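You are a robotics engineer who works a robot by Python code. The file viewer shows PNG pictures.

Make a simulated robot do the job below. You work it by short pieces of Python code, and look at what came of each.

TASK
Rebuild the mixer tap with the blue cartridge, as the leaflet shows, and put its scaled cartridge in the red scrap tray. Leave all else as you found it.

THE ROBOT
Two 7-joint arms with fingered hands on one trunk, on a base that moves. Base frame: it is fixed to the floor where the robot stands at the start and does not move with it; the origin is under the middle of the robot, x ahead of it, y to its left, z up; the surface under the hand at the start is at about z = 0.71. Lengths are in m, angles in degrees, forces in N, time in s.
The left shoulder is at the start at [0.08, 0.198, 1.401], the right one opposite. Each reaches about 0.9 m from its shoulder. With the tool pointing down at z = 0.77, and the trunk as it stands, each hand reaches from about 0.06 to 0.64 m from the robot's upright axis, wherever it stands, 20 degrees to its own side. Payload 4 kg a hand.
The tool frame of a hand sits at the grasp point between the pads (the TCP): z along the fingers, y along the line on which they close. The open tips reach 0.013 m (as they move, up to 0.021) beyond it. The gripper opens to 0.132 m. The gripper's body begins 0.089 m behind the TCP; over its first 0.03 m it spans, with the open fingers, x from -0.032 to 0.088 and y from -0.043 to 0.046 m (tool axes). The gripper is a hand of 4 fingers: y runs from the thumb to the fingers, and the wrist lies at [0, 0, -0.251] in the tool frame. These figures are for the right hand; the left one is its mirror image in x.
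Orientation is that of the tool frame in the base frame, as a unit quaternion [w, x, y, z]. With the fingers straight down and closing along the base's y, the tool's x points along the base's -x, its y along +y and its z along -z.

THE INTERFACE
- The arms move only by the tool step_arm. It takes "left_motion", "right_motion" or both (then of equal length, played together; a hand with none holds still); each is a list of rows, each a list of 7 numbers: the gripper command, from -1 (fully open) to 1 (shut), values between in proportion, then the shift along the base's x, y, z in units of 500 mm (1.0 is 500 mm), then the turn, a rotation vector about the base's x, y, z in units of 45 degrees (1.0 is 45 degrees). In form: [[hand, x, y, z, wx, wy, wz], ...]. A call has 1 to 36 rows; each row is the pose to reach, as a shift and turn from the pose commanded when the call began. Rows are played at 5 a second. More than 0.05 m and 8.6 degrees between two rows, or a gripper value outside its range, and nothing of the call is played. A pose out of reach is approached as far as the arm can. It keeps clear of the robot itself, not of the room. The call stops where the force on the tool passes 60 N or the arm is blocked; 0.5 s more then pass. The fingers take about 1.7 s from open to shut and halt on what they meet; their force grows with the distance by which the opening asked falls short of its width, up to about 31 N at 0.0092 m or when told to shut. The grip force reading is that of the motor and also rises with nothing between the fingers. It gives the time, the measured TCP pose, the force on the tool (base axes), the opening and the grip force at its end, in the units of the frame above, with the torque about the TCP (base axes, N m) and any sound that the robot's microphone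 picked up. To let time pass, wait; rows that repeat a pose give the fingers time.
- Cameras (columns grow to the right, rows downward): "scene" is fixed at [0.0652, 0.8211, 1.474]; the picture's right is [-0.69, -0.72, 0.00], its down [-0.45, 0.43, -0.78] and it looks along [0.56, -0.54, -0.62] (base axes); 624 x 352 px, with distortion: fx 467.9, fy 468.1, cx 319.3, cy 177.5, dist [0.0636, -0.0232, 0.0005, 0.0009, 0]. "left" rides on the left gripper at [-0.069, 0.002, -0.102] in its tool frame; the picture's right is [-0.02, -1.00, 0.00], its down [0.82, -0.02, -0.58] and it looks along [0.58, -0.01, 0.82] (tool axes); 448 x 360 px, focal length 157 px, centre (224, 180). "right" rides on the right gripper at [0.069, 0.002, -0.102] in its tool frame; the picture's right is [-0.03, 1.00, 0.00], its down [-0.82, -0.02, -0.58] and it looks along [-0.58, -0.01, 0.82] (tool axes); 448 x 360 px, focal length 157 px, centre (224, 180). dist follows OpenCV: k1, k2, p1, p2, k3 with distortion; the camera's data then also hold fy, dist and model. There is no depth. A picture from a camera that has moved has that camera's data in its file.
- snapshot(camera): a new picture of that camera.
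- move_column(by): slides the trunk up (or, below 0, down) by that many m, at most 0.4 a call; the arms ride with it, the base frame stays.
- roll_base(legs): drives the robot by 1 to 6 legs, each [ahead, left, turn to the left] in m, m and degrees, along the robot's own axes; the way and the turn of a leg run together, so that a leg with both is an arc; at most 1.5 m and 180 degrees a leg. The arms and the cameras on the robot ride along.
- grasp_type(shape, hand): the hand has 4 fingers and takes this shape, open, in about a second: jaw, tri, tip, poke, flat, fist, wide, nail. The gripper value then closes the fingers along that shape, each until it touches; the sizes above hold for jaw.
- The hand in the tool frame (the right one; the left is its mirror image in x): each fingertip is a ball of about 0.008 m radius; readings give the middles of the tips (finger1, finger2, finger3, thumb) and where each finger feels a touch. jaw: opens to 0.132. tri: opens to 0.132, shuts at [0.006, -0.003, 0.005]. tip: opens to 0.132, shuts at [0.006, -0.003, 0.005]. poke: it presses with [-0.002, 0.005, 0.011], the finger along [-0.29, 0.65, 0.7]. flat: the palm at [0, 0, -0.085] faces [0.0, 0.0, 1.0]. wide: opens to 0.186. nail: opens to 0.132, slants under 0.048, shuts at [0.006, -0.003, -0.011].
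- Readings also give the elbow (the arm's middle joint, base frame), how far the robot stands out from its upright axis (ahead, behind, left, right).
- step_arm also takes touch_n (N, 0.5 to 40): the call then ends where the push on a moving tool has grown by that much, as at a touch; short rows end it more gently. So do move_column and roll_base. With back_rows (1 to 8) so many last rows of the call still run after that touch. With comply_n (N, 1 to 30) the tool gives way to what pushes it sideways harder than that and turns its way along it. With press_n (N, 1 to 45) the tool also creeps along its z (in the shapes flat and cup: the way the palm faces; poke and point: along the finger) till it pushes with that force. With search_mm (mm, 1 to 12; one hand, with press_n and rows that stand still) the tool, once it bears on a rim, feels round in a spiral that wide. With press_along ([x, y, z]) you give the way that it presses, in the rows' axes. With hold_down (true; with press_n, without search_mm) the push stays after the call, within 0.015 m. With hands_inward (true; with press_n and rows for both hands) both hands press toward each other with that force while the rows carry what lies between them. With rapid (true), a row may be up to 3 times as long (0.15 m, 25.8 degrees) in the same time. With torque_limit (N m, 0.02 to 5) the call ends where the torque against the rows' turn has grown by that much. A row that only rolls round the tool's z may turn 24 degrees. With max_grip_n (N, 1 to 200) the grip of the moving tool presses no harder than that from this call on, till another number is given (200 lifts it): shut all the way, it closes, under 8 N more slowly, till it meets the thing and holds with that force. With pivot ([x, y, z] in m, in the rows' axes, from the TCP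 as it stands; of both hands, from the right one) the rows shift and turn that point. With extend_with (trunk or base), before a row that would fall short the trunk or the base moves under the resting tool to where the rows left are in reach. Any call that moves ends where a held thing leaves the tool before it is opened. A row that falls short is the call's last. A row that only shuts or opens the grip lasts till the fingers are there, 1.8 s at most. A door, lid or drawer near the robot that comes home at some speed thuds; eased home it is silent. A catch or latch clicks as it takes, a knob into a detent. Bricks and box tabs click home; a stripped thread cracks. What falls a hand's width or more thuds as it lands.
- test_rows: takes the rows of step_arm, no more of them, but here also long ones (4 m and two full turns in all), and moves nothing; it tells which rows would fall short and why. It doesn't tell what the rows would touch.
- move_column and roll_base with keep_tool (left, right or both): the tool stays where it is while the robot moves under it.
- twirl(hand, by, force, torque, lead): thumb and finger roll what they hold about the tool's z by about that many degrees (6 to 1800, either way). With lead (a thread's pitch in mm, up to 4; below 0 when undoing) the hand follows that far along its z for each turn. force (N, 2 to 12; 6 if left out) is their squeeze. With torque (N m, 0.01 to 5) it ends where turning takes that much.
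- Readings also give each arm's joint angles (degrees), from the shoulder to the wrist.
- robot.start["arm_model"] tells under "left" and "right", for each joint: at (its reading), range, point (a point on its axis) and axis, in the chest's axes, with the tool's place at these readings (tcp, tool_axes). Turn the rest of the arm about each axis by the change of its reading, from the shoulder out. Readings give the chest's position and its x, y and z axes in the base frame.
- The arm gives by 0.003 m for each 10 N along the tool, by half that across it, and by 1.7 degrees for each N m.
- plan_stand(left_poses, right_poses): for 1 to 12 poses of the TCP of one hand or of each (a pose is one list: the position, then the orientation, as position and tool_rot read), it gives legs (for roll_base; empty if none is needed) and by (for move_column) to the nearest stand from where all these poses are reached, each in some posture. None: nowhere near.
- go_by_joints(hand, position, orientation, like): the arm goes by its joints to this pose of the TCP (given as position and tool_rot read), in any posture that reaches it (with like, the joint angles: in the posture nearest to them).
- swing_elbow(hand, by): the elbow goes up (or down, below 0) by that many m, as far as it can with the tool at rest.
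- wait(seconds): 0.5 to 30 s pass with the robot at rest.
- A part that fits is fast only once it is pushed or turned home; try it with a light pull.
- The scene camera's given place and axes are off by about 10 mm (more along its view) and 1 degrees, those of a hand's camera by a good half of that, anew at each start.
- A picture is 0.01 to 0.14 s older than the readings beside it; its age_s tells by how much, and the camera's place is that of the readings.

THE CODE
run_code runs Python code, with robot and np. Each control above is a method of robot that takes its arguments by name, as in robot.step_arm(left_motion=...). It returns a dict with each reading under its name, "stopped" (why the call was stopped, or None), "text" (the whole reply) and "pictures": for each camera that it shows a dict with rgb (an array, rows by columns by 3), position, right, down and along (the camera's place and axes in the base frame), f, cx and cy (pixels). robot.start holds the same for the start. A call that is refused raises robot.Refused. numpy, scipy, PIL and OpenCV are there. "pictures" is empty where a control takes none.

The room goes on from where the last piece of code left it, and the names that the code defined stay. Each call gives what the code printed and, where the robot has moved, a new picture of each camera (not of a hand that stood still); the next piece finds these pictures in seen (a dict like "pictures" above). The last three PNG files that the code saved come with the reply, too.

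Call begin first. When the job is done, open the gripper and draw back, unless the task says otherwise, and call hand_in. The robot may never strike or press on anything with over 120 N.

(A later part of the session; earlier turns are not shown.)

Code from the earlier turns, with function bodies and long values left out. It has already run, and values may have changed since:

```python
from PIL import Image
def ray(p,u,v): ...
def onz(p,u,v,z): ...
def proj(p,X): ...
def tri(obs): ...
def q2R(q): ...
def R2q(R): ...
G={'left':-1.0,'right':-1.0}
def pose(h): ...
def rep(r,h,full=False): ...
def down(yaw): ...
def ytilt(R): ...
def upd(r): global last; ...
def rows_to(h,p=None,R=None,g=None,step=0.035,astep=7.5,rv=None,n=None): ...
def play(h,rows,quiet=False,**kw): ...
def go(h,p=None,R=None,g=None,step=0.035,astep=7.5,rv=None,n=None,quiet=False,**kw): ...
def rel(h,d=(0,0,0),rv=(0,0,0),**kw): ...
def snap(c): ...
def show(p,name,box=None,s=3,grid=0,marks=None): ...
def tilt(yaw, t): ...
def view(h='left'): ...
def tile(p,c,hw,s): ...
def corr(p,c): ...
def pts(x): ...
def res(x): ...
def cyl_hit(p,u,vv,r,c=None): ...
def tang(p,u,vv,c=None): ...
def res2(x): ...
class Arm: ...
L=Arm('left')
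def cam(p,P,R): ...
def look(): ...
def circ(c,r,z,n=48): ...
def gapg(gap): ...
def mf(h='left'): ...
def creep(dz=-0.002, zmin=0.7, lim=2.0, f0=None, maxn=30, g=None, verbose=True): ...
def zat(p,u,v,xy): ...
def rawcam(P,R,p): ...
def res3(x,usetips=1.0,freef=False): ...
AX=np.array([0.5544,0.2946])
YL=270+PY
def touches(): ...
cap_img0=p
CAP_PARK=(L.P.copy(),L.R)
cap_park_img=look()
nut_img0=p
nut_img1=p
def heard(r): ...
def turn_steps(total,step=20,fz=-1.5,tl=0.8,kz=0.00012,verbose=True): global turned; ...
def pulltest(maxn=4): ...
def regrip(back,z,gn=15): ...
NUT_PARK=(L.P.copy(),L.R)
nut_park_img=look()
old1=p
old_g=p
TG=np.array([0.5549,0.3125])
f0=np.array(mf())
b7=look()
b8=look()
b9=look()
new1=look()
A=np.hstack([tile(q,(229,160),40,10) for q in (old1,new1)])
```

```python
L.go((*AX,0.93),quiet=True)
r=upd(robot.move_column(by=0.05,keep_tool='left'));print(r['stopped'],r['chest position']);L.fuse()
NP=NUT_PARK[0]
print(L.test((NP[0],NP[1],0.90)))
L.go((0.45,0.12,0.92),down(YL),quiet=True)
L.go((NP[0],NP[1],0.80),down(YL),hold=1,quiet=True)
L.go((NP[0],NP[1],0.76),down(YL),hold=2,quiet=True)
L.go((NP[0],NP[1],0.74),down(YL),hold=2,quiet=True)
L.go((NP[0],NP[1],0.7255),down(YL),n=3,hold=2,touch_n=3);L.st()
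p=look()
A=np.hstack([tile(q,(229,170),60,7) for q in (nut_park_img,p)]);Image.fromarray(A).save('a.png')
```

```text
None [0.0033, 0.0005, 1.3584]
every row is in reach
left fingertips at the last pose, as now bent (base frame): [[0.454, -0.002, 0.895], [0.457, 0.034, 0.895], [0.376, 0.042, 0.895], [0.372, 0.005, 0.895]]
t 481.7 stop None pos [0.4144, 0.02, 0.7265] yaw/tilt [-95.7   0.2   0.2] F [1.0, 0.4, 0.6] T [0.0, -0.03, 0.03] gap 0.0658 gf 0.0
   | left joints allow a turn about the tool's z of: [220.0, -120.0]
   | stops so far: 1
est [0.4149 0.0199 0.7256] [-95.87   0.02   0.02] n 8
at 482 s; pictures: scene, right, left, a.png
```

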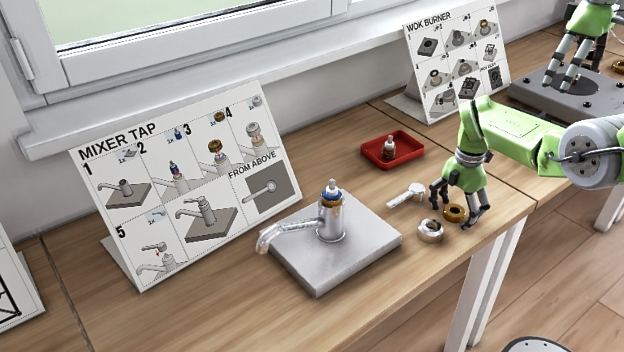

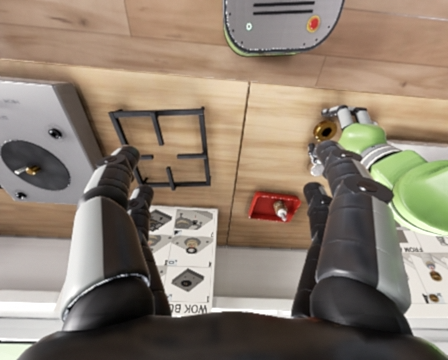

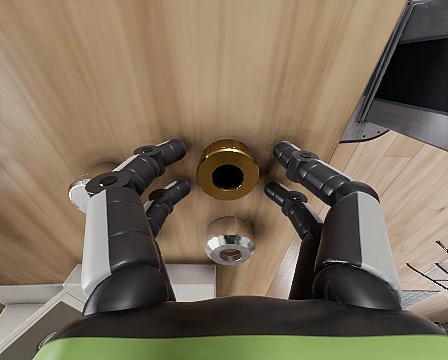

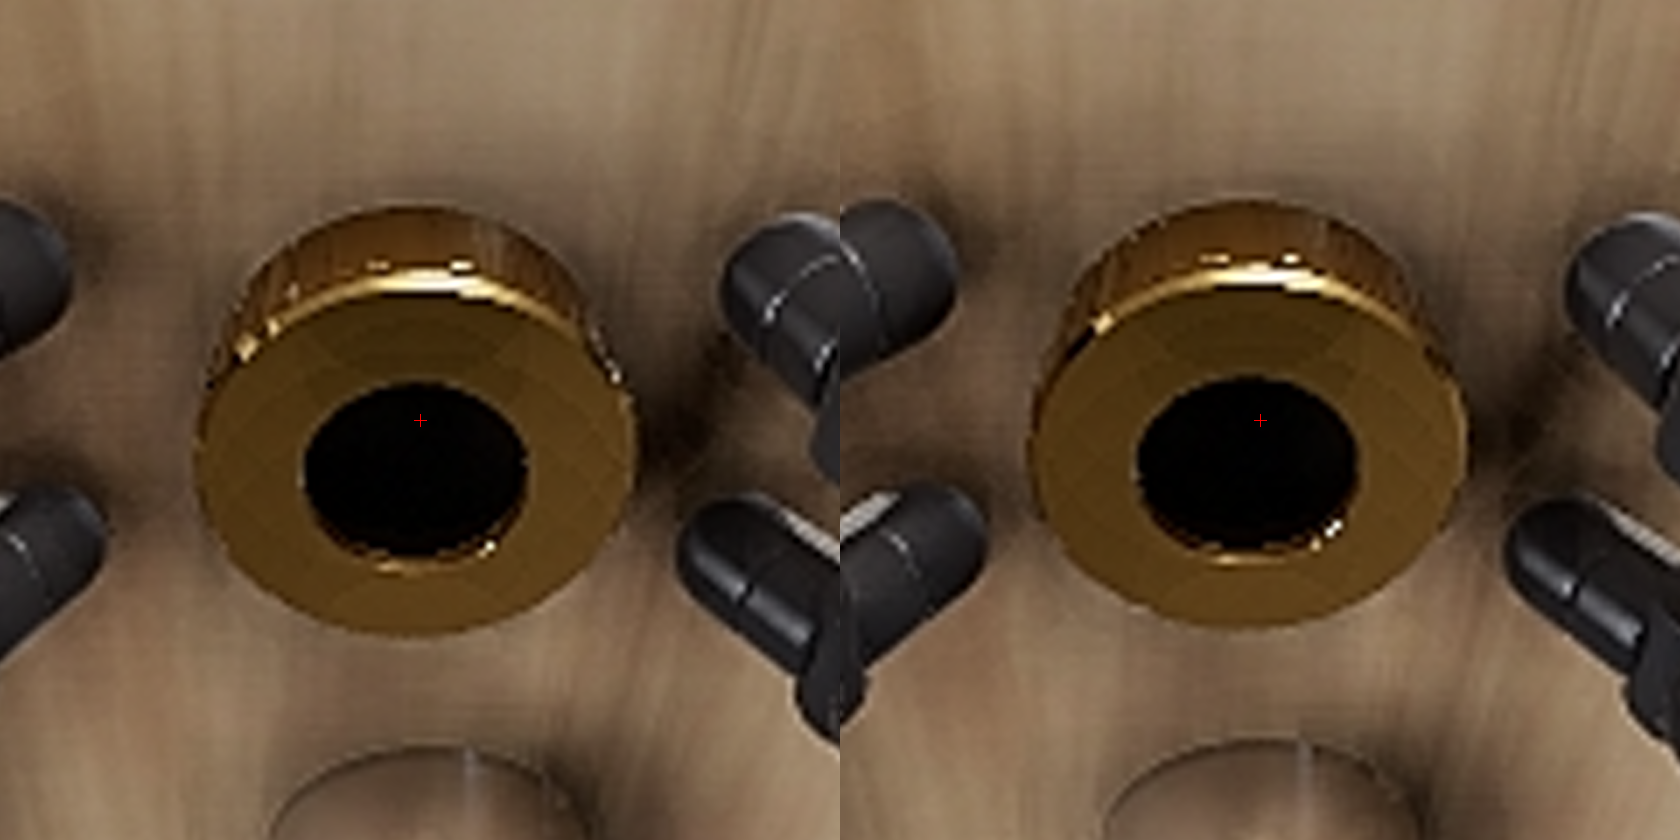

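```python
print(proj(p,L.P+L.R.apply([0,0,-0.002])))
L.rel((0.0013,0,0),n=1,hold=1,quiet=True)
L.play([[g,0,0,0,0,0,0] for g in (0.15,0.3,0.38)],free=False,quiet=True)
r=L.grip(1.0,max_grip_n=15,quiet=True);r=L.grip(1.0,n=3);print(r['left_fingertips'],mf(),touches().mean(0))
L.rel((0,0,0.03),n=4,free=False,hold=2,quiet=True);print(mf(),touches().mean(0))
n1=look()
L.go((0.44,0.08,0.93),step=0.03,quiet=True)
AX2=np.array([0.5539,0.2942])
L.go((*AX2,0.94),step=0.03,quiet=True)
L.go((*AX2,0.93),rv=(0,0,130),astep=12,hold=2,quiet=True)
L.go((*AX2,0.915),down(34),hold=2);L.st();print(touches().mean(0))
n2=look()
A=np.hstack([tile(q,(229,165),55,7) for q in (n1,n2)]);Image.fromarray(A).save('a.png')
show(snap('scene'),'c.png',box=(300,140,365,225),s=11,grid=10)
```

```text
[228.3917 176.7129]
t 485.4 stop None pos [0.4168, 0.0193, 0.7259] yaw/tilt [-95.7   0.    0.2] F [1.1, 0.1, -0.3] T [-0.02, 0.01, -0.01] gap 0.0315 gf 15.4
   | left_touch: [[-0.0155, 0.0171, 0.0047], [0.0157, 0.0183, 0.0048], [0.0166, -0.0185, 0.0048], [-0.0152, -0.0173, 0.005]]
   | left joints allow a turn about the tool's z of: [220.0, -120.0]
   | stops so far: 1
[[-0.0189, 0.0231, 0.0034], [0.0176, 0.0222, 0.005], [0.018, -0.0224, 0.0047], [-0.0193, -0.0228, 0.005]] [-0.03, 0.19, -0.21] [ 0.0004 -0.0001  0.0048]
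[-0.09, 0.45, -0.8] [ 0.0002 -0.0004  0.0049]
t 495.2 stop None pos [0.5533, 0.2936, 0.9154] yaw/tilt [34.2 -0.4  0. ] F [-0.7, -0.7, -0.5] T [-0.01, -0.01, 0.0] gap 0.032 gf 15.0
   | left_touch: [[-0.015, 0.0186, 0.0039], [0.016, 0.019, 0.0049], [0.0152, -0.0198, 0.0043], [-0.0151, -0.0176, 0.0053]]
   | left joints allow a turn about the tool's z of: [340.0, -20.0]
   | stops so far: 1
est [0.5538 0.2941 0.9151] [34.02 -0.05  0.  ] n 8
[0.0003 0.     0.0046]
at 495 s; pictures: scene, left, a.png, c.png
```

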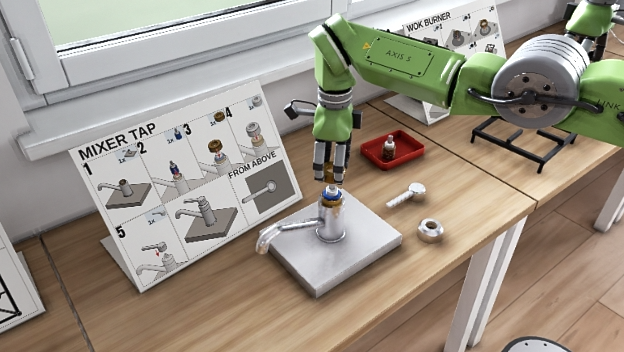

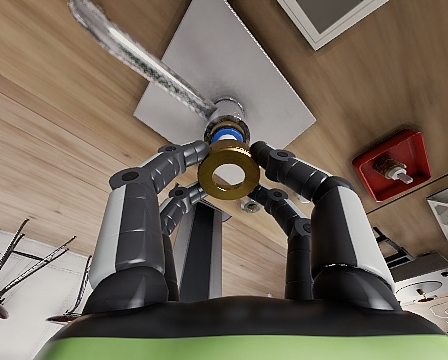

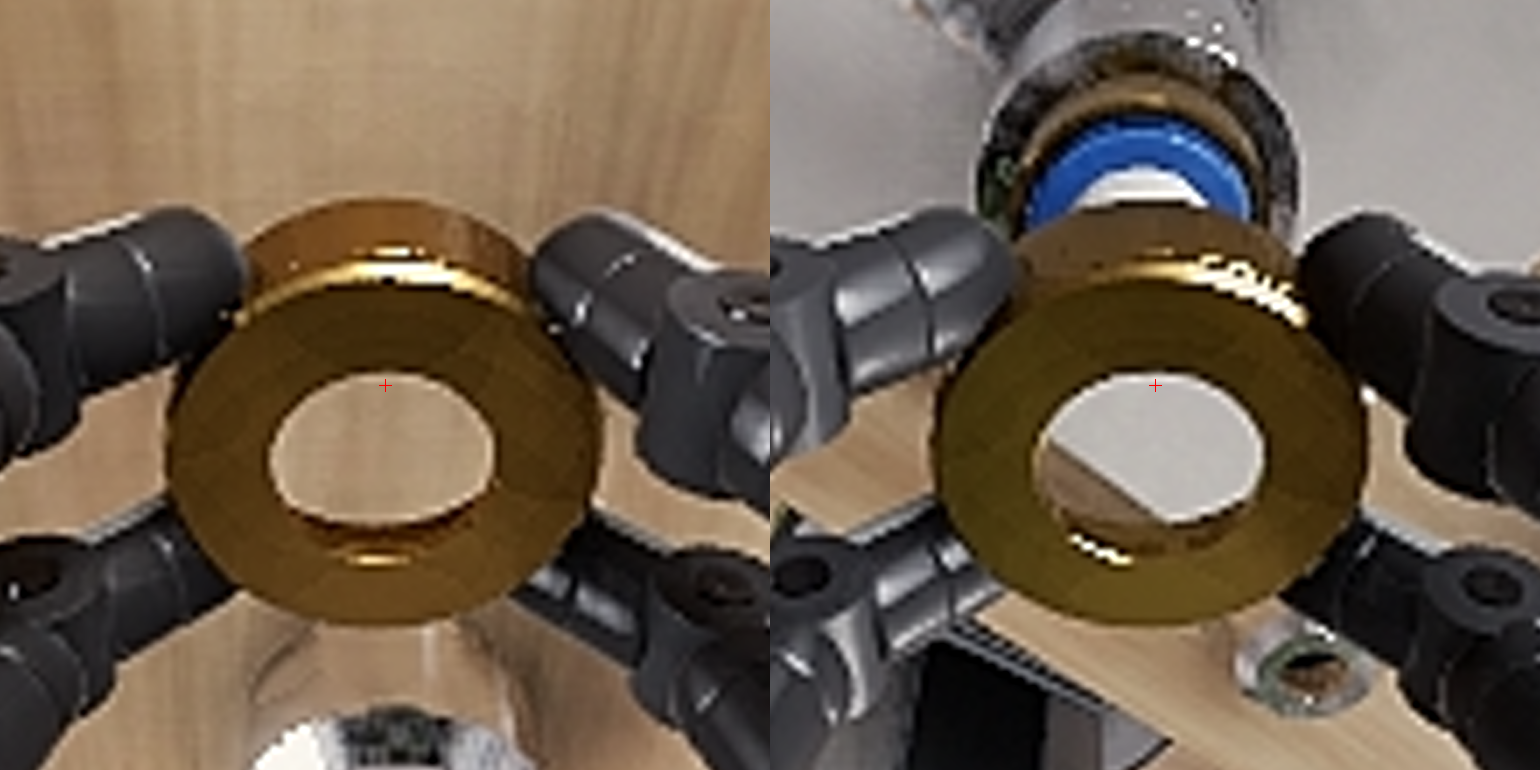

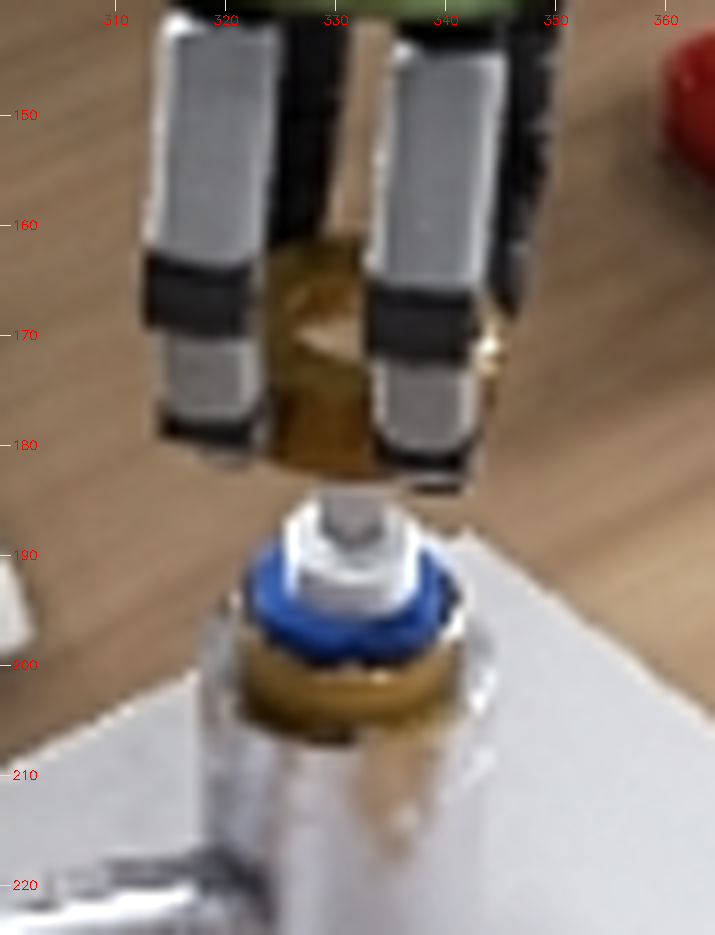

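```python
f0=np.array(mf())
L.go((*AX2,0.89),down(34),n=5,hold=2,quiet=True,touch_n=3)
L.go((*AX2,0.876),down(34),n=4,hold=2,quiet=True,touch_n=3);print(mf());L.st()
n3=look()
creep(dz=-0.0015,zmin=0.856,f0=f0,lim=2.0)
n4=look()
A=np.hstack([tile(q,(229,165),55,7) for q in (n3,n4)]);Image.fromarray(A).save('a.png')
```

```text
[-0.06, 0.2, -0.86]
est [0.5539 0.2941 0.8759] [34.02 -0.05  0.  ] n 8
0.8744 [0.553, 0.2942, 0.875] [-0.06 -0.11 -0.6 ] [0.0, -0.01, -0.02] 0.032 [] 
0.8729 [0.5538, 0.2942, 0.872] [ 0.18 -0.05 -0.97] [0.03, 0.0, 0.01] 0.0319 [] 
0.8714 [0.5549, 0.2937, 0.8721] [ 0.44 -0.46 -0.77] [0.0, 0.02, -0.02] 0.0319 [] 
0.8699 [0.5541, 0.2937, 0.8696] [ 0.32  0.05 -0.6 ] [0.01, 0.02, -0.01] 0.0319 [] 
0.8684 [0.5541, 0.2931, 0.8688] [ 0.2   0.2  -0.75] [-0.05, -0.01, 0.02] 0.0319 [] 
0.8669 [0.5529, 0.2941, 0.8669] [ 0.34 -0.02 -0.8 ] [0.0, 0.03, -0.01] 0.0319 [] 
0.8654 [0.5553, 0.2946, 0.8645] [ 0.11  0.04 -0.52] [0.02, 0.0, 0.0] 0.0315 [] 
0.8639 [0.5536, 0.2943, 0.8627] [-0.12  0.05 -1.02] [0.02, 0.0, -0.01] 0.0315 [] 
0.8624 [0.5535, 0.2939, 0.8621] [ 0.26  0.25 -1.05] [0.06, -0.02, 0.01] 0.0315 [] 
0.8609 [0.5535, 0.2938, 0.8621] [-0.85  1.   -0.97] [0.03, -0.01, 0.0] 0.0317 [] 
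0.8594 [0.5534, 0.2939, 0.8617] [-0.92  0.18  2.3 ] [-0.02, 0.0, -0.01] 0.0322 []
at 507 s; pictures: scene, left, a.png
```

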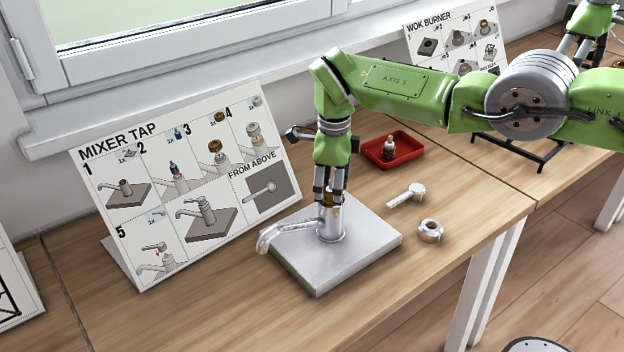

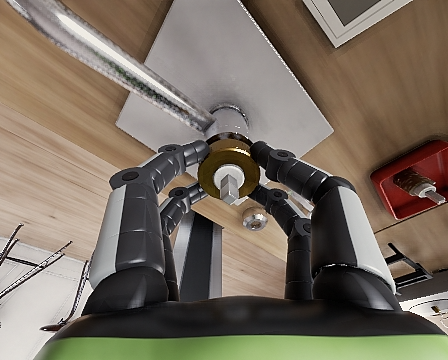

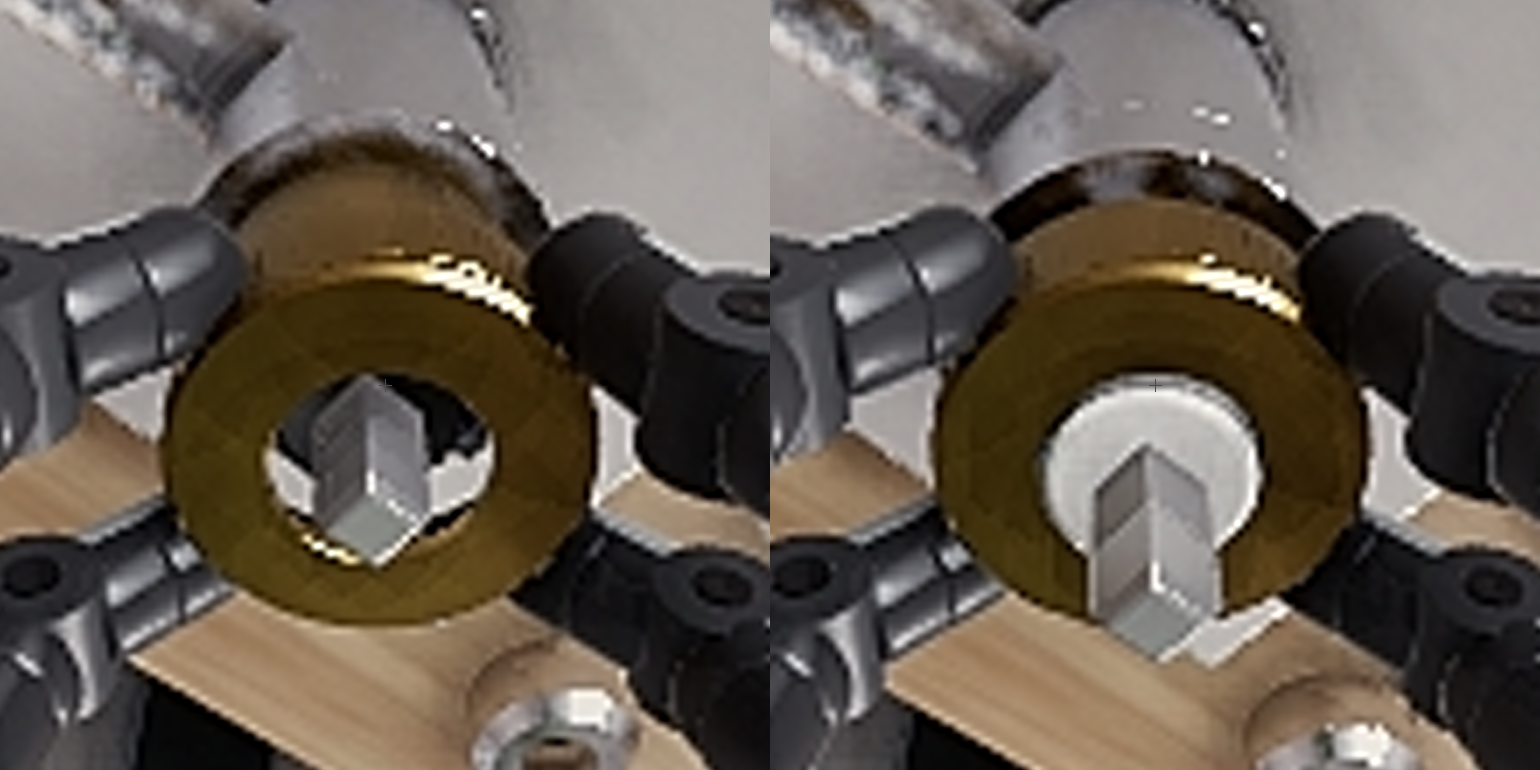

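```python
AX=AX2.copy();turned=0
r=turn_steps(-300,step=30,fz=3.0,tl=0.4)
z0=L.P[2]
free=pulltest(7);print('free',free)
n5=look()
A=np.hstack([tile(q,(229,165),55,7) for q in (n4,n5)]);Image.fromarray(A).save('a.png')
```

```text
-30 4.0 [0.5538 0.2941 0.8593] [0.5553, 0.2943, 0.8607] [-1.94, 1.51, 3.73] [0.06, 0.0, 0.03] 0.0322 []
-60 -26.0 [0.5537 0.2942 0.8594] [0.5552, 0.2944, 0.8606] [0.89, 0.18, 3.32] [0.01, -0.01, 0.04] 0.0322 []
-90 -56.0 [0.5537 0.2942 0.8595] [0.5554, 0.2944, 0.8606] [-1.03, 1.64, 2.56] [0.03, 0.01, 0.03] 0.0322 []
-120 -86.0 [0.5537 0.2943 0.8594] [0.5554, 0.2944, 0.8604] [1.11, 0.03, 2.84] [0.04, -0.04, 0.02] 0.0322 []
-150 -116.0 [0.5537 0.2943 0.8594] [0.5553, 0.2943, 0.8602] [0.67, 0.09, 3.71] [0.05, 0.04, 0.04] 0.0322 []
-180 -146.0 [0.5538 0.2944 0.8595] [0.5552, 0.2943, 0.8602] [1.17, 0.33, 2.35] [0.01, -0.05, 0.01] 0.0322 []
-210 -176.0 [0.5539 0.2944 0.8594] [0.5529, 0.2939, 0.8605] [0.21, 0.7, 2.24] [0.02, -0.03, 0.01] 0.0322 []
-240 154.0 [0.5539 0.2944 0.8593] [0.5529, 0.2941, 0.8603] [0.57, -1.13, 2.72] [-0.02, -0.04, 0.03] 0.0322 []
-270 124.0 [0.554  0.2943 0.8593] [0.5529, 0.294, 0.8602] [-0.02, 1.45, 2.8] [-0.03, 0.02, 0.02] 0.0319 []
-300 94.0 [0.554  0.2945 0.8593] [0.5528, 0.2941, 0.8601] [0.66, 0.28, 2.33] [0.0, 0.01, 0.02] 0.0319 []
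pull 0.8603 [0.5527, 0.2941, 0.8602] [2.31, -0.72, 0.25] []
pull 0.8613 [0.5528, 0.2941, 0.8604] [0.89, 0.67, -2.38] []
pull 0.8623 [0.5529, 0.2942, 0.8606] [-0.88, -2.17, -5.23] []
free False
at 528 s; pictures: scene, left, a.png
```

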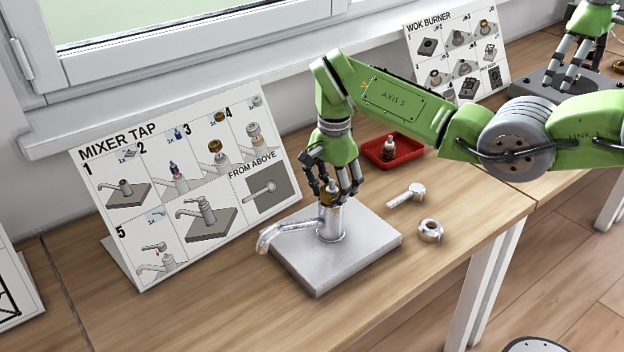

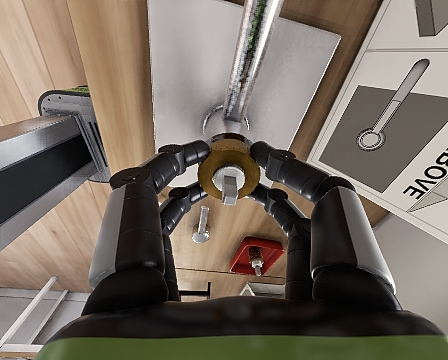

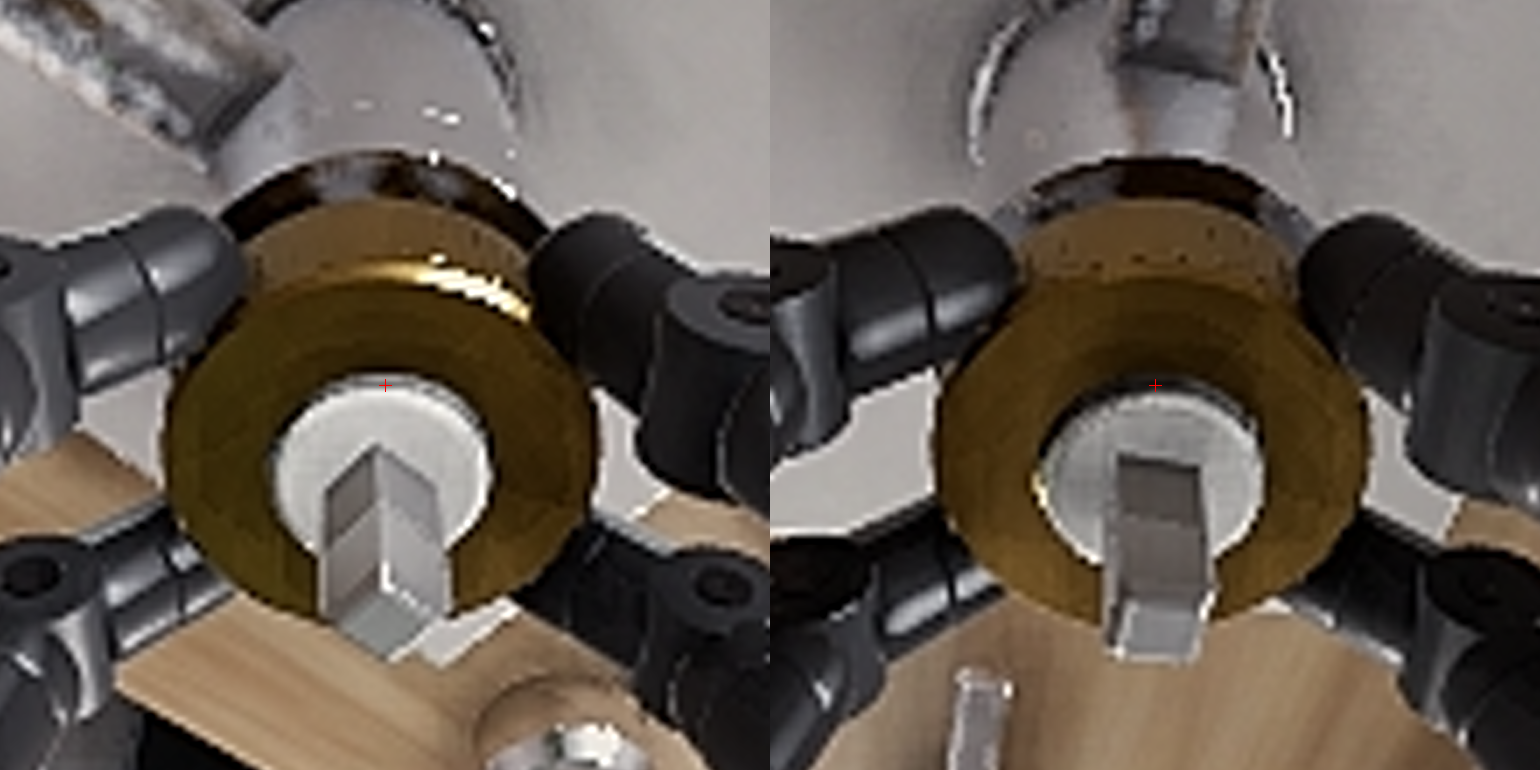

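```python
regrip(300,0.859)
r=turn_steps(-300,step=30,fz=2.0,tl=0.3)
if not r['stopped']:
    regrip(300,0.8578)
    r=turn_steps(-300,step=30,fz=2.0,tl=0.3)
n6=look()
A=np.hstack([tile(q,(229,165),55,7) for q in (n5,n6)]);Image.fromarray(A).save('a.png')
```

```text
regrip 0.0314 [-1.26, -2.07, 0.25] [-0.0005  0.001   0.005 ] []
-330 4.0 [0.5538 0.2938 0.8588] [0.5532, 0.2947, 0.8582] [-1.39, 0.01, -0.02] [0.01, -0.01, 0.04] 0.0315 []
-360 -26.0 [0.5537 0.2938 0.8585] [0.553, 0.2951, 0.8581] [-2.12, 1.24, -0.13] [-0.01, 0.0, 0.01] 0.0315 []
-390 -56.0 [0.5536 0.2939 0.8583] [0.5533, 0.2941, 0.8583] [-1.11, 2.33, -0.22] [-0.02, 0.01, 0.05] 0.0315 []
-420 -86.0 [0.5535 0.2941 0.858 ] [0.5536, 0.2944, 0.8582] [0.31, 2.73, -0.3] [0.02, 0.03, 0.05] 0.0315 []
-450 -116.0 [0.5535 0.2943 0.8577] [0.5531, 0.2944, 0.8586] [2.73, 1.61, -0.06] [0.04, -0.03, 0.04] 0.0314 []
-480 -146.0 [0.5537 0.2945 0.8575] [0.5534, 0.2943, 0.8582] [3.82, 1.16, 1.62] [0.0, -0.01, 0.01] 0.0314 []
-510 -176.0 [0.554  0.2946 0.8574] [0.5543, 0.2939, 0.8567] [2.33, -1.14, -0.16] [-0.03, -0.07, 0.03] 0.0317 []
-540 154.0 [0.5542 0.2945 0.8572] [0.5545, 0.2935, 0.8564] [2.21, -1.2, 1.35] [-0.01, -0.04, 0.0] 0.0314 []
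-570 124.0 [0.5544 0.2944 0.8571] [0.5549, 0.2943, 0.8575] [0.0, -2.14, 0.64] [-0.02, -0.03, 0.04] 0.0314 []
-600 94.0 [0.5544 0.2942 0.8569] [0.5545, 0.2939, 0.8572] [-0.45, -2.98, 1.81] [-0.03, -0.06, 0.01] 0.0314 []
regrip 0.0324 [0.57, -0.64, -0.03] [ 0.0001 -0.0002  0.0047] []
-630 4.0 [0.554  0.294  0.8576] [0.5547, 0.2944, 0.8571] [1.02, -1.26, -0.36] [-0.08, 0.0, 0.05] 0.0317 []
-660 -26.0 [0.554  0.2939 0.8573] [0.5549, 0.2942, 0.857] [2.06, -1.52, 0.15] [-0.03, -0.02, 0.03] 0.0317 []
-690 -56.0 [0.5542 0.2938 0.8571] [0.5552, 0.2941, 0.8568] [-1.63, -2.49, -0.15] [-0.04, 0.01, 0.06] 0.0316 []
-720 -86.0 [0.5541 0.2936 0.8568] [0.555, 0.2939, 0.8568] [1.35, -1.31, -0.02] [-0.04, 0.08, 0.07] 0.0318 []
-750 -116.0 [0.5542 0.2935 0.8566] [0.5537, 0.2945, 0.8564] [0.06, -3.09, -0.19] [-0.02, -0.02, 0.06] 0.0319 []
-780 -146.0 [0.5542 0.2933 0.8563] [0.5535, 0.2945, 0.8563] [-0.27, -2.74, -0.17] [-0.02, 0.02, 0.02] 0.0319 []
-810 -176.0 [0.5542 0.293  0.856 ] [0.5534, 0.2947, 0.8561] [-2.03, -2.35, -0.29] [0.02, 0.02, 0.04] 0.0319 []
-840 154.0 [0.554  0.2928 0.8558] [0.5534, 0.2947, 0.8559] [-0.99, 1.05, 0.03] [0.04, 0.01, 0.03] 0.0319 []
-870 124.0 [0.5539 0.2929 0.8555] [0.5535, 0.2938, 0.8563] [0.54, 0.12, -0.03] [0.0, -0.04, 0.02] 0.0319 []
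-900 94.0 [0.554  0.2929 0.8553] [0.5535, 0.2939, 0.856] [2.06, -0.5, 1.85] [0.01, -0.06, 0.07] 0.0319 []
at 585 s; pictures: scene, left, a.png
```

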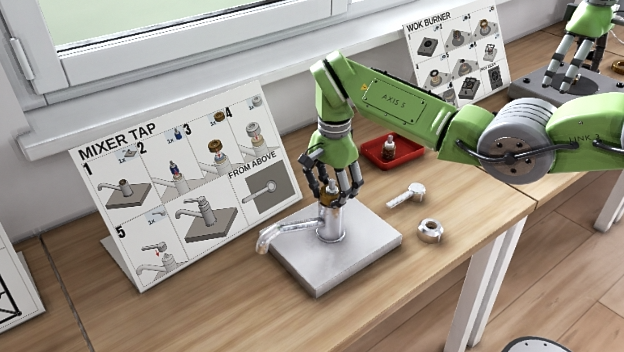

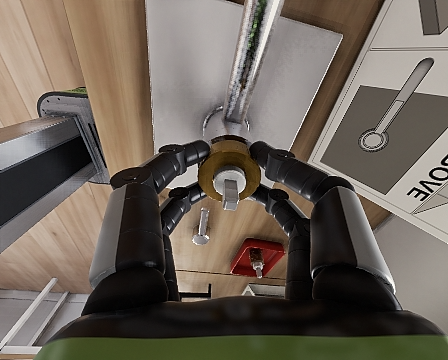

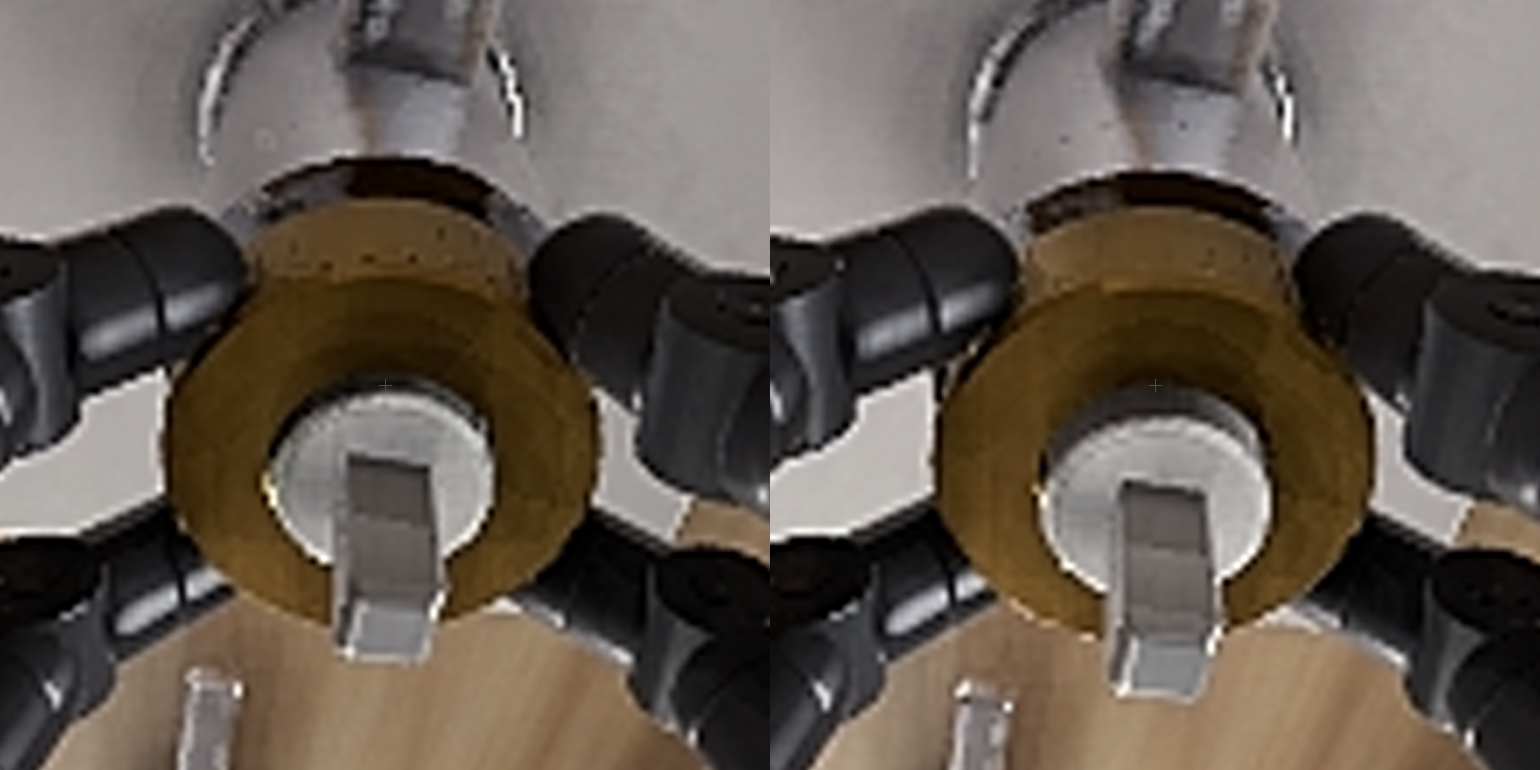

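```python
regrip(300,0.8565,gn=22)
r=turn_steps(-120,step=30,fz=1.0,tl=0.25)
def fine(maxdeg,step=6,stop_t=0.25):
    for i in range(int(maxdeg/step)):
        r=turn_steps(-step,step=step,fz=1.0,tl=0.4)
        if r['stopped'] or r['left_wrist_torque'][2]>stop_t: return r
    return r
if not r['stopped']: r=fine(180,10,0.2)
n7=look()
A=np.hstack([tile(q,(229,165),55,7) for q in (nut_img1,n7)]);Image.fromarray(A).save('a.png')
```

```text
regrip 0.0319 [0.45, -1.72, 0.21] [-0.0005 -0.0005  0.0046] []
-930 4.0 [0.5539 0.294  0.8564] [0.5535, 0.2947, 0.8557] [1.45, -1.68, -0.04] [-0.04, 0.03, 0.01] 0.0323 []
-960 -26.0 [0.554  0.2938 0.8563] [0.5537, 0.2947, 0.8555] [1.58, -0.93, 0.26] [0.0, -0.03, 0.04] 0.0323 []
-990 -56.0 [0.5541 0.2938 0.8562] [0.5538, 0.2946, 0.8554] [1.63, -0.72, 0.07] [0.03, -0.02, 0.01] 0.0319 []
-1020 -86.0 [0.5543 0.2937 0.8561] [0.5538, 0.2945, 0.8553] [3.09, -2.63, -0.25] [-0.03, -0.03, 0.02] 0.0322 []
-1030 -96.0 [0.5545 0.2935 0.8559] [0.554, 0.295, 0.8544] [0.98, -1.34, 0.15] [0.0, -0.02, 0.01] 0.0322 []
-1040 -106.0 [0.5546 0.2934 0.8558] [0.5539, 0.295, 0.8543] [1.56, -0.97, 0.1] [0.01, -0.07, 0.04] 0.0322 []
-1050 -116.0 [0.5547 0.2933 0.8557] [0.5539, 0.2949, 0.8543] [0.36, -2.74, 0.08] [-0.01, -0.05, 0.05] 0.032 []
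-1060 -126.0 [0.5548 0.2931 0.8556] [0.5538, 0.2949, 0.8542] [-0.13, -2.91, 0.33] [-0.05, -0.06, 0.07] 0.032 []
-1070 -136.0 [0.5547 0.2928 0.8555] [0.5537, 0.2949, 0.8542] [1.16, -1.02, 0.06] [-0.01, -0.08, 0.09] 0.032 []
-1080 -146.0 [0.5548 0.2928 0.8554] [0.5539, 0.2948, 0.8542] [-0.65, 1.01, -0.03] [-0.03, -0.04, 0.14] 0.032 []
-1090 -156.0 [0.5548 0.2928 0.8553] [0.5538, 0.2947, 0.8542] [-1.8, 1.28, -0.05] [-0.02, -0.02, 0.17] 0.032 []
-1100 -166.0 [0.5546 0.293  0.8552] [0.5538, 0.2947, 0.8542] [-1.7, 0.78, 0.39] [-0.05, -0.02, 0.32] 0.032 []
at 613 s; pictures: scene, left, a.png
```

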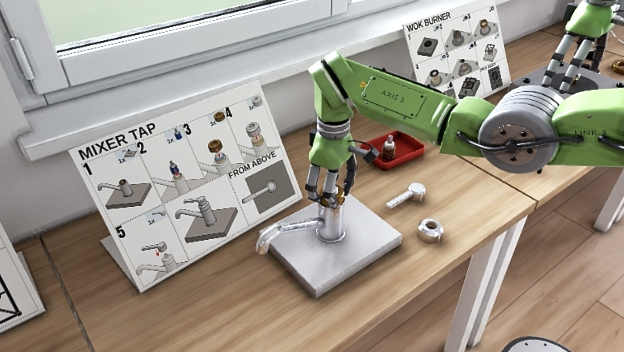

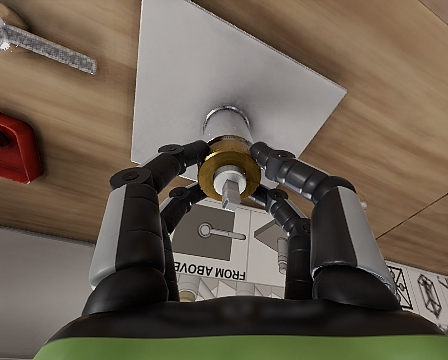

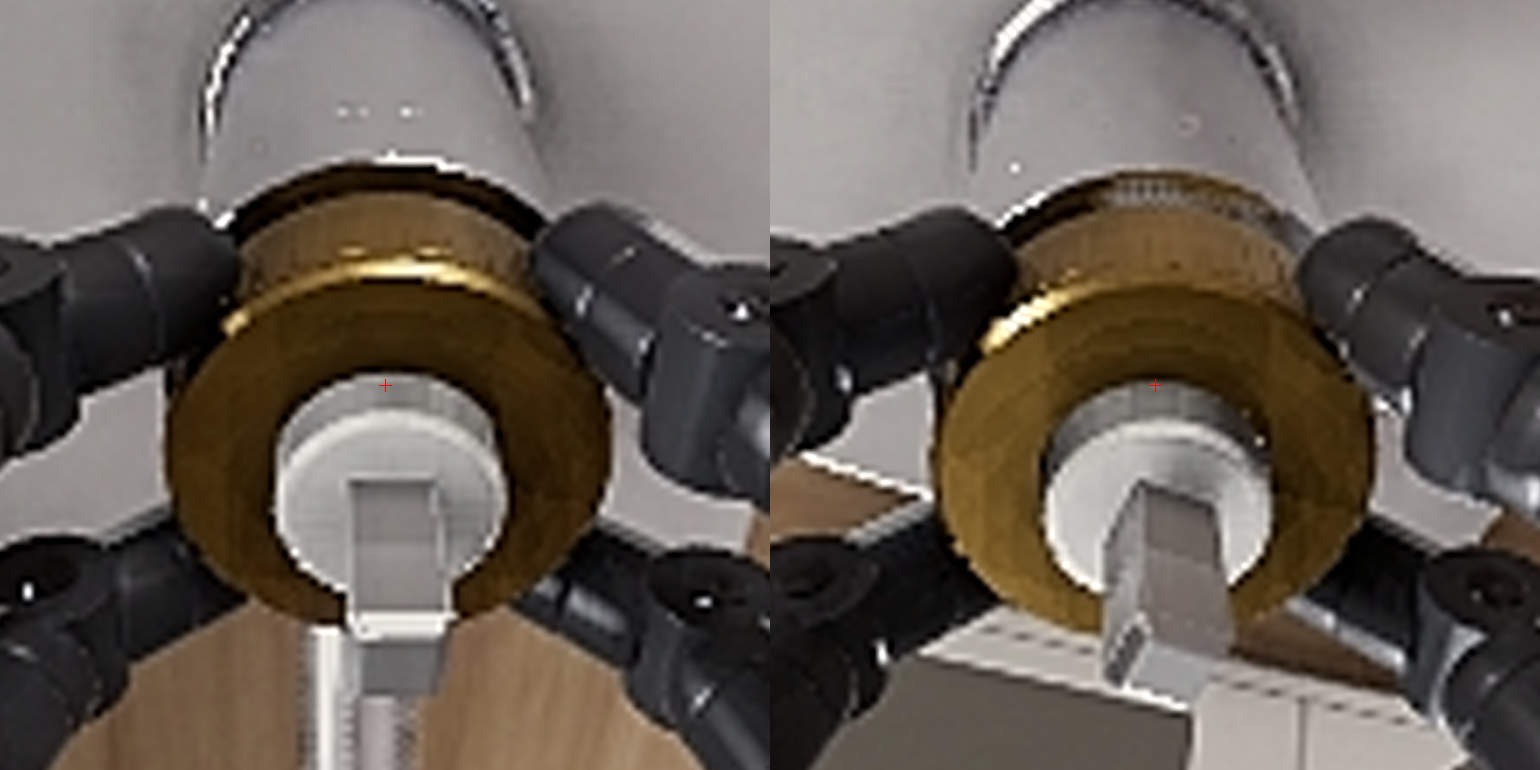

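```python
L.play([[g,0,0,0,0,0,0] for g in (0.45,0.3,0.15,0.0,0.0)],free=False)
L.go((*AX,0.88),n=3,hold=1,quiet=True)
L.go((*AX,0.88),down(YL),astep=8,hold=2,quiet=True)
L.go((0.5543,0.2946,0.88),down(YL),hold=2,quiet=True)
n8=look()
A=np.hstack([tile(q,(229,155),45,8) for q in (nut_img0,n8)]);Image.fromarray(A).save('a.png')
L.go((*AX,0.93),quiet=True)
CP=CAP_PARK[0]
L.go((0.44,0.14,0.91),down(YL),quiet=True)
L.go((CP[0],CP[1],0.80),down(YL),hold=1,quiet=True)
L.go((CP[0],CP[1],0.765),down(YL),hold=2,quiet=True)
L.go((CP[0],CP[1],0.745),down(YL),hold=2,quiet=True,touch_n=3)
L.go((CP[0],CP[1],0.727),down(YL),n=3,hold=2,touch_n=3);L.st()
p=look()
A=np.hstack([tile(q,(229,170),60,7) for q in (cap_park_img,p)]);Image.fromarray(A).save('b.png')
```

```text
t 615.4 stop None pos [0.5543, 0.2951, 0.8545] yaw/tilt [-166.    -0.3   -0. ] F [-0.6, -0.1, -1.3] T [-0.03, 0.01, 0.02] gap 0.0649 gf 0.0
   | left joints allow a turn about the tool's z of: [130.0, -230.0]
   | stops so far: 1
t 627.3 stop None pos [0.4196, 0.1159, 0.7287] yaw/tilt [-96.   -0.1  -0.1] F [-0.1, -0.1, -0.7] T [0.03, 0.0, 0.06] gap 0.065 gf 0.1
   | left joints allow a turn about the tool's z of: [210.0, -140.0]
   | stops so far: 1
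est [0.4199 0.115  0.7272] [-95.91  -0.01  -0.01] n 8
at 627 s; pictures: scene, left, a.png, b.png
```

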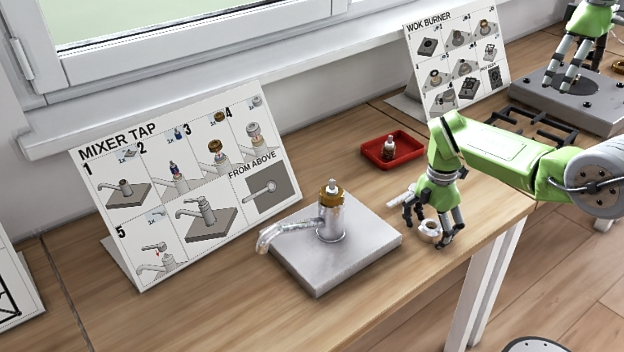

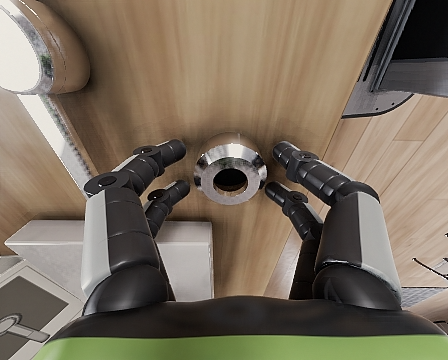

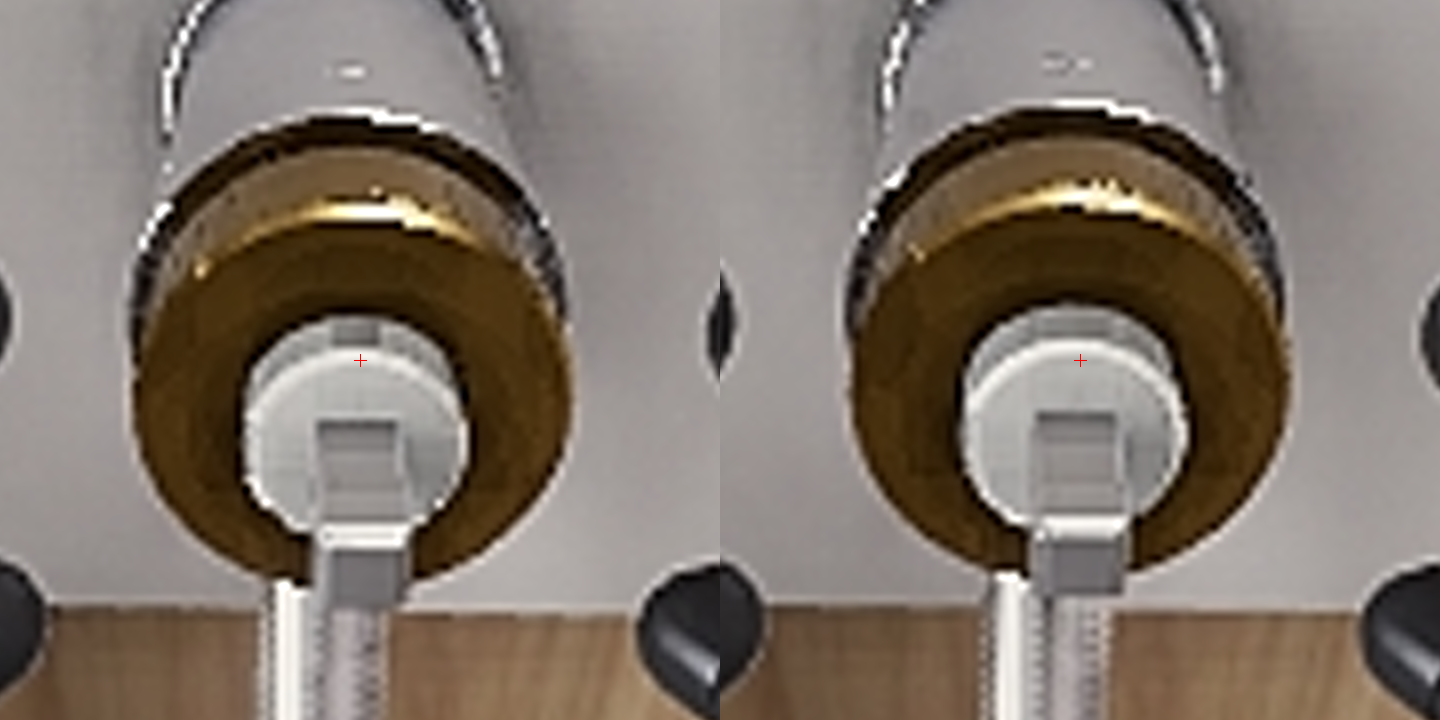

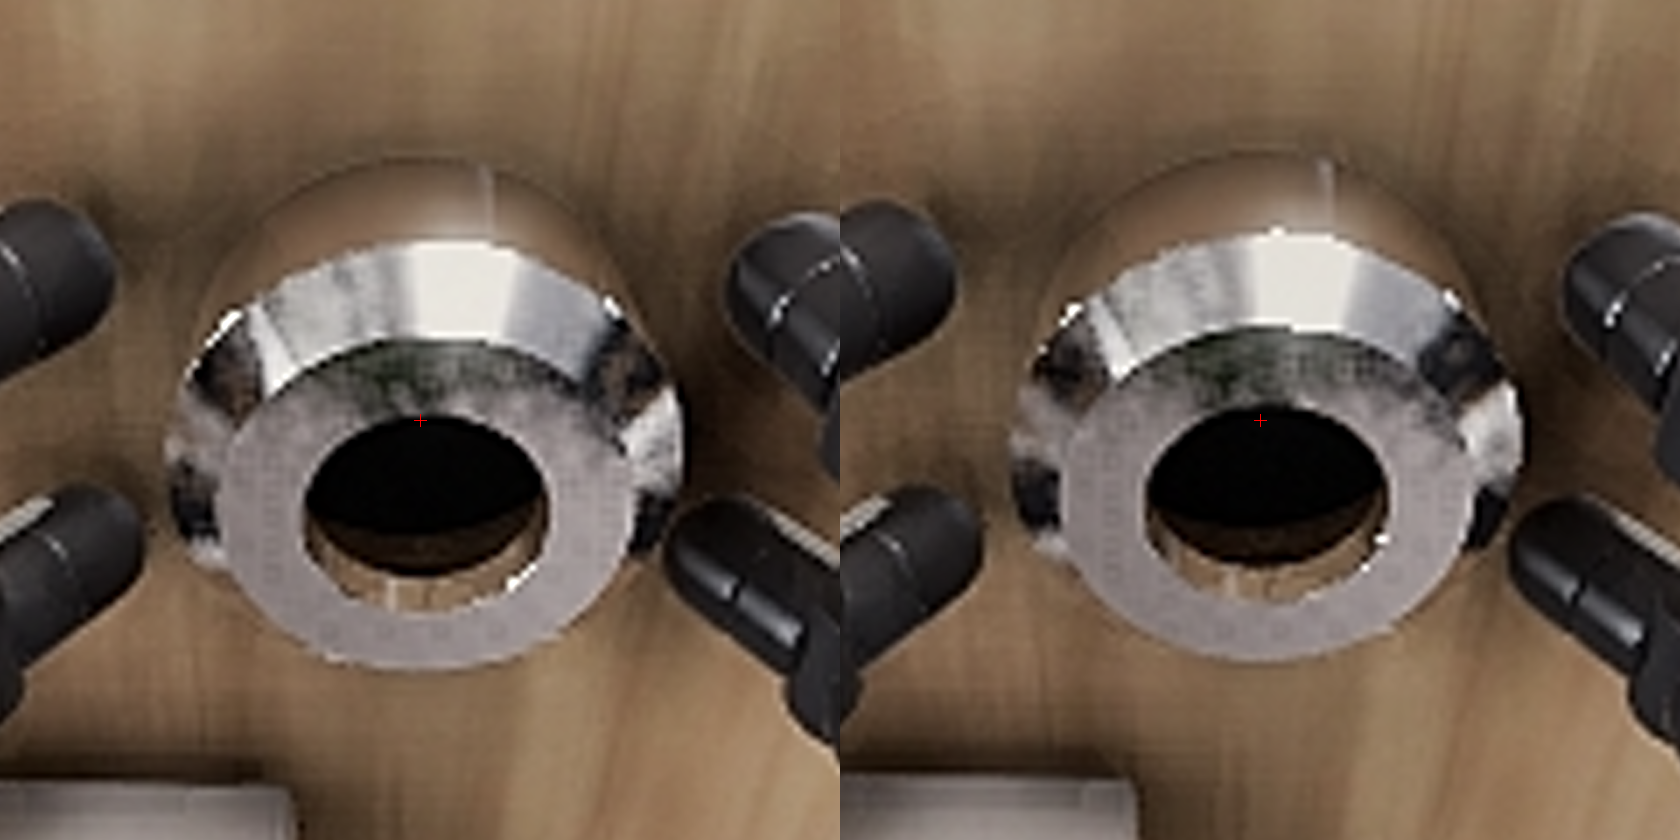

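```python
L.rel((-0.0008,-0.0005,0),n=1,hold=1,quiet=True)
L.play([[g,0,0,0,0,0,0] for g in (0.12,0.22,0.28)],free=False,quiet=True)
r=L.grip(1.0,max_grip_n=18,quiet=True);r=L.grip(1.0,n=3);print(r['left_fingertips'],mf(),touches().mean(0))
L.rel((0,0,0.03),n=4,free=False,hold=2,quiet=True);print(mf(),touches().mean(0))
c1_=look()
L.go((0.44,0.14,0.93),step=0.03,quiet=True)
L.go((*AX,0.94),down(YL),step=0.03,quiet=True,hold=1)
L.go((*AX,0.925),down(YL),hold=2,quiet=True)
L.go((*AX,0.912),down(YL),hold=2);L.st();print(touches().mean(0));f0=np.array(mf())
L.go((*AX,0.885),down(YL),n=6,hold=2,touch_n=3,quiet=True);print(mf())
c2_=look()
A=np.hstack([tile(q,(229,165),55,7) for q in (cap_img0,c2_)]);Image.fromarray(A).save('a.png')
```

```text
t 631.3 stop None pos [0.4188, 0.1147, 0.7269] yaw/tilt [-96.   -0.1  -0.1] F [-0.2, 1.2, 0.6] T [0.0, -0.02, -0.02] gap 0.0386 gf 12.5
   | left_touch: [[-0.0161, 0.0217, 0.0045], [0.0159, 0.0207, 0.0052], [0.0159, -0.022, 0.0051], [-0.0153, -0.023, 0.0049]]
   | left joints allow a turn about the tool's z of: [210.0, -140.0]
   | stops so far: 1
[[-0.0177, 0.0263, 0.0045], [0.0177, 0.0258, 0.0056], [0.0177, -0.0266, 0.0049], [-0.019, -0.0272, 0.0047]] [-0.1, -0.18, 0.23] [ 0.0001 -0.0006  0.0049]
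[-0.02, 0.03, 0.08] [-0.0004 -0.0008  0.0048]
t 637.8 stop None pos [0.5543, 0.2957, 0.9104] yaw/tilt [-96.   -0.1  -0.1] F [-0.2, 1.2, -0.4] T [0.01, 0.05, 0.03] gap 0.0387 gf 12.8
   | left_touch: [[-0.0161, 0.0227, 0.0036], [0.0167, 0.0219, 0.0053], [0.0154, -0.0228, 0.0051], [-0.0165, -0.0221, 0.005]]
   | left joints allow a turn about the tool's z of: [210.0, -150.0]
   | stops so far: 1
est [0.5539 0.2944 0.9118] [-95.91  -0.01  -0.01] n 8
[-0.0001 -0.0001  0.0047]
[0.21, -0.05, -0.1]
at 640 s; pictures: scene, left, a.png
```

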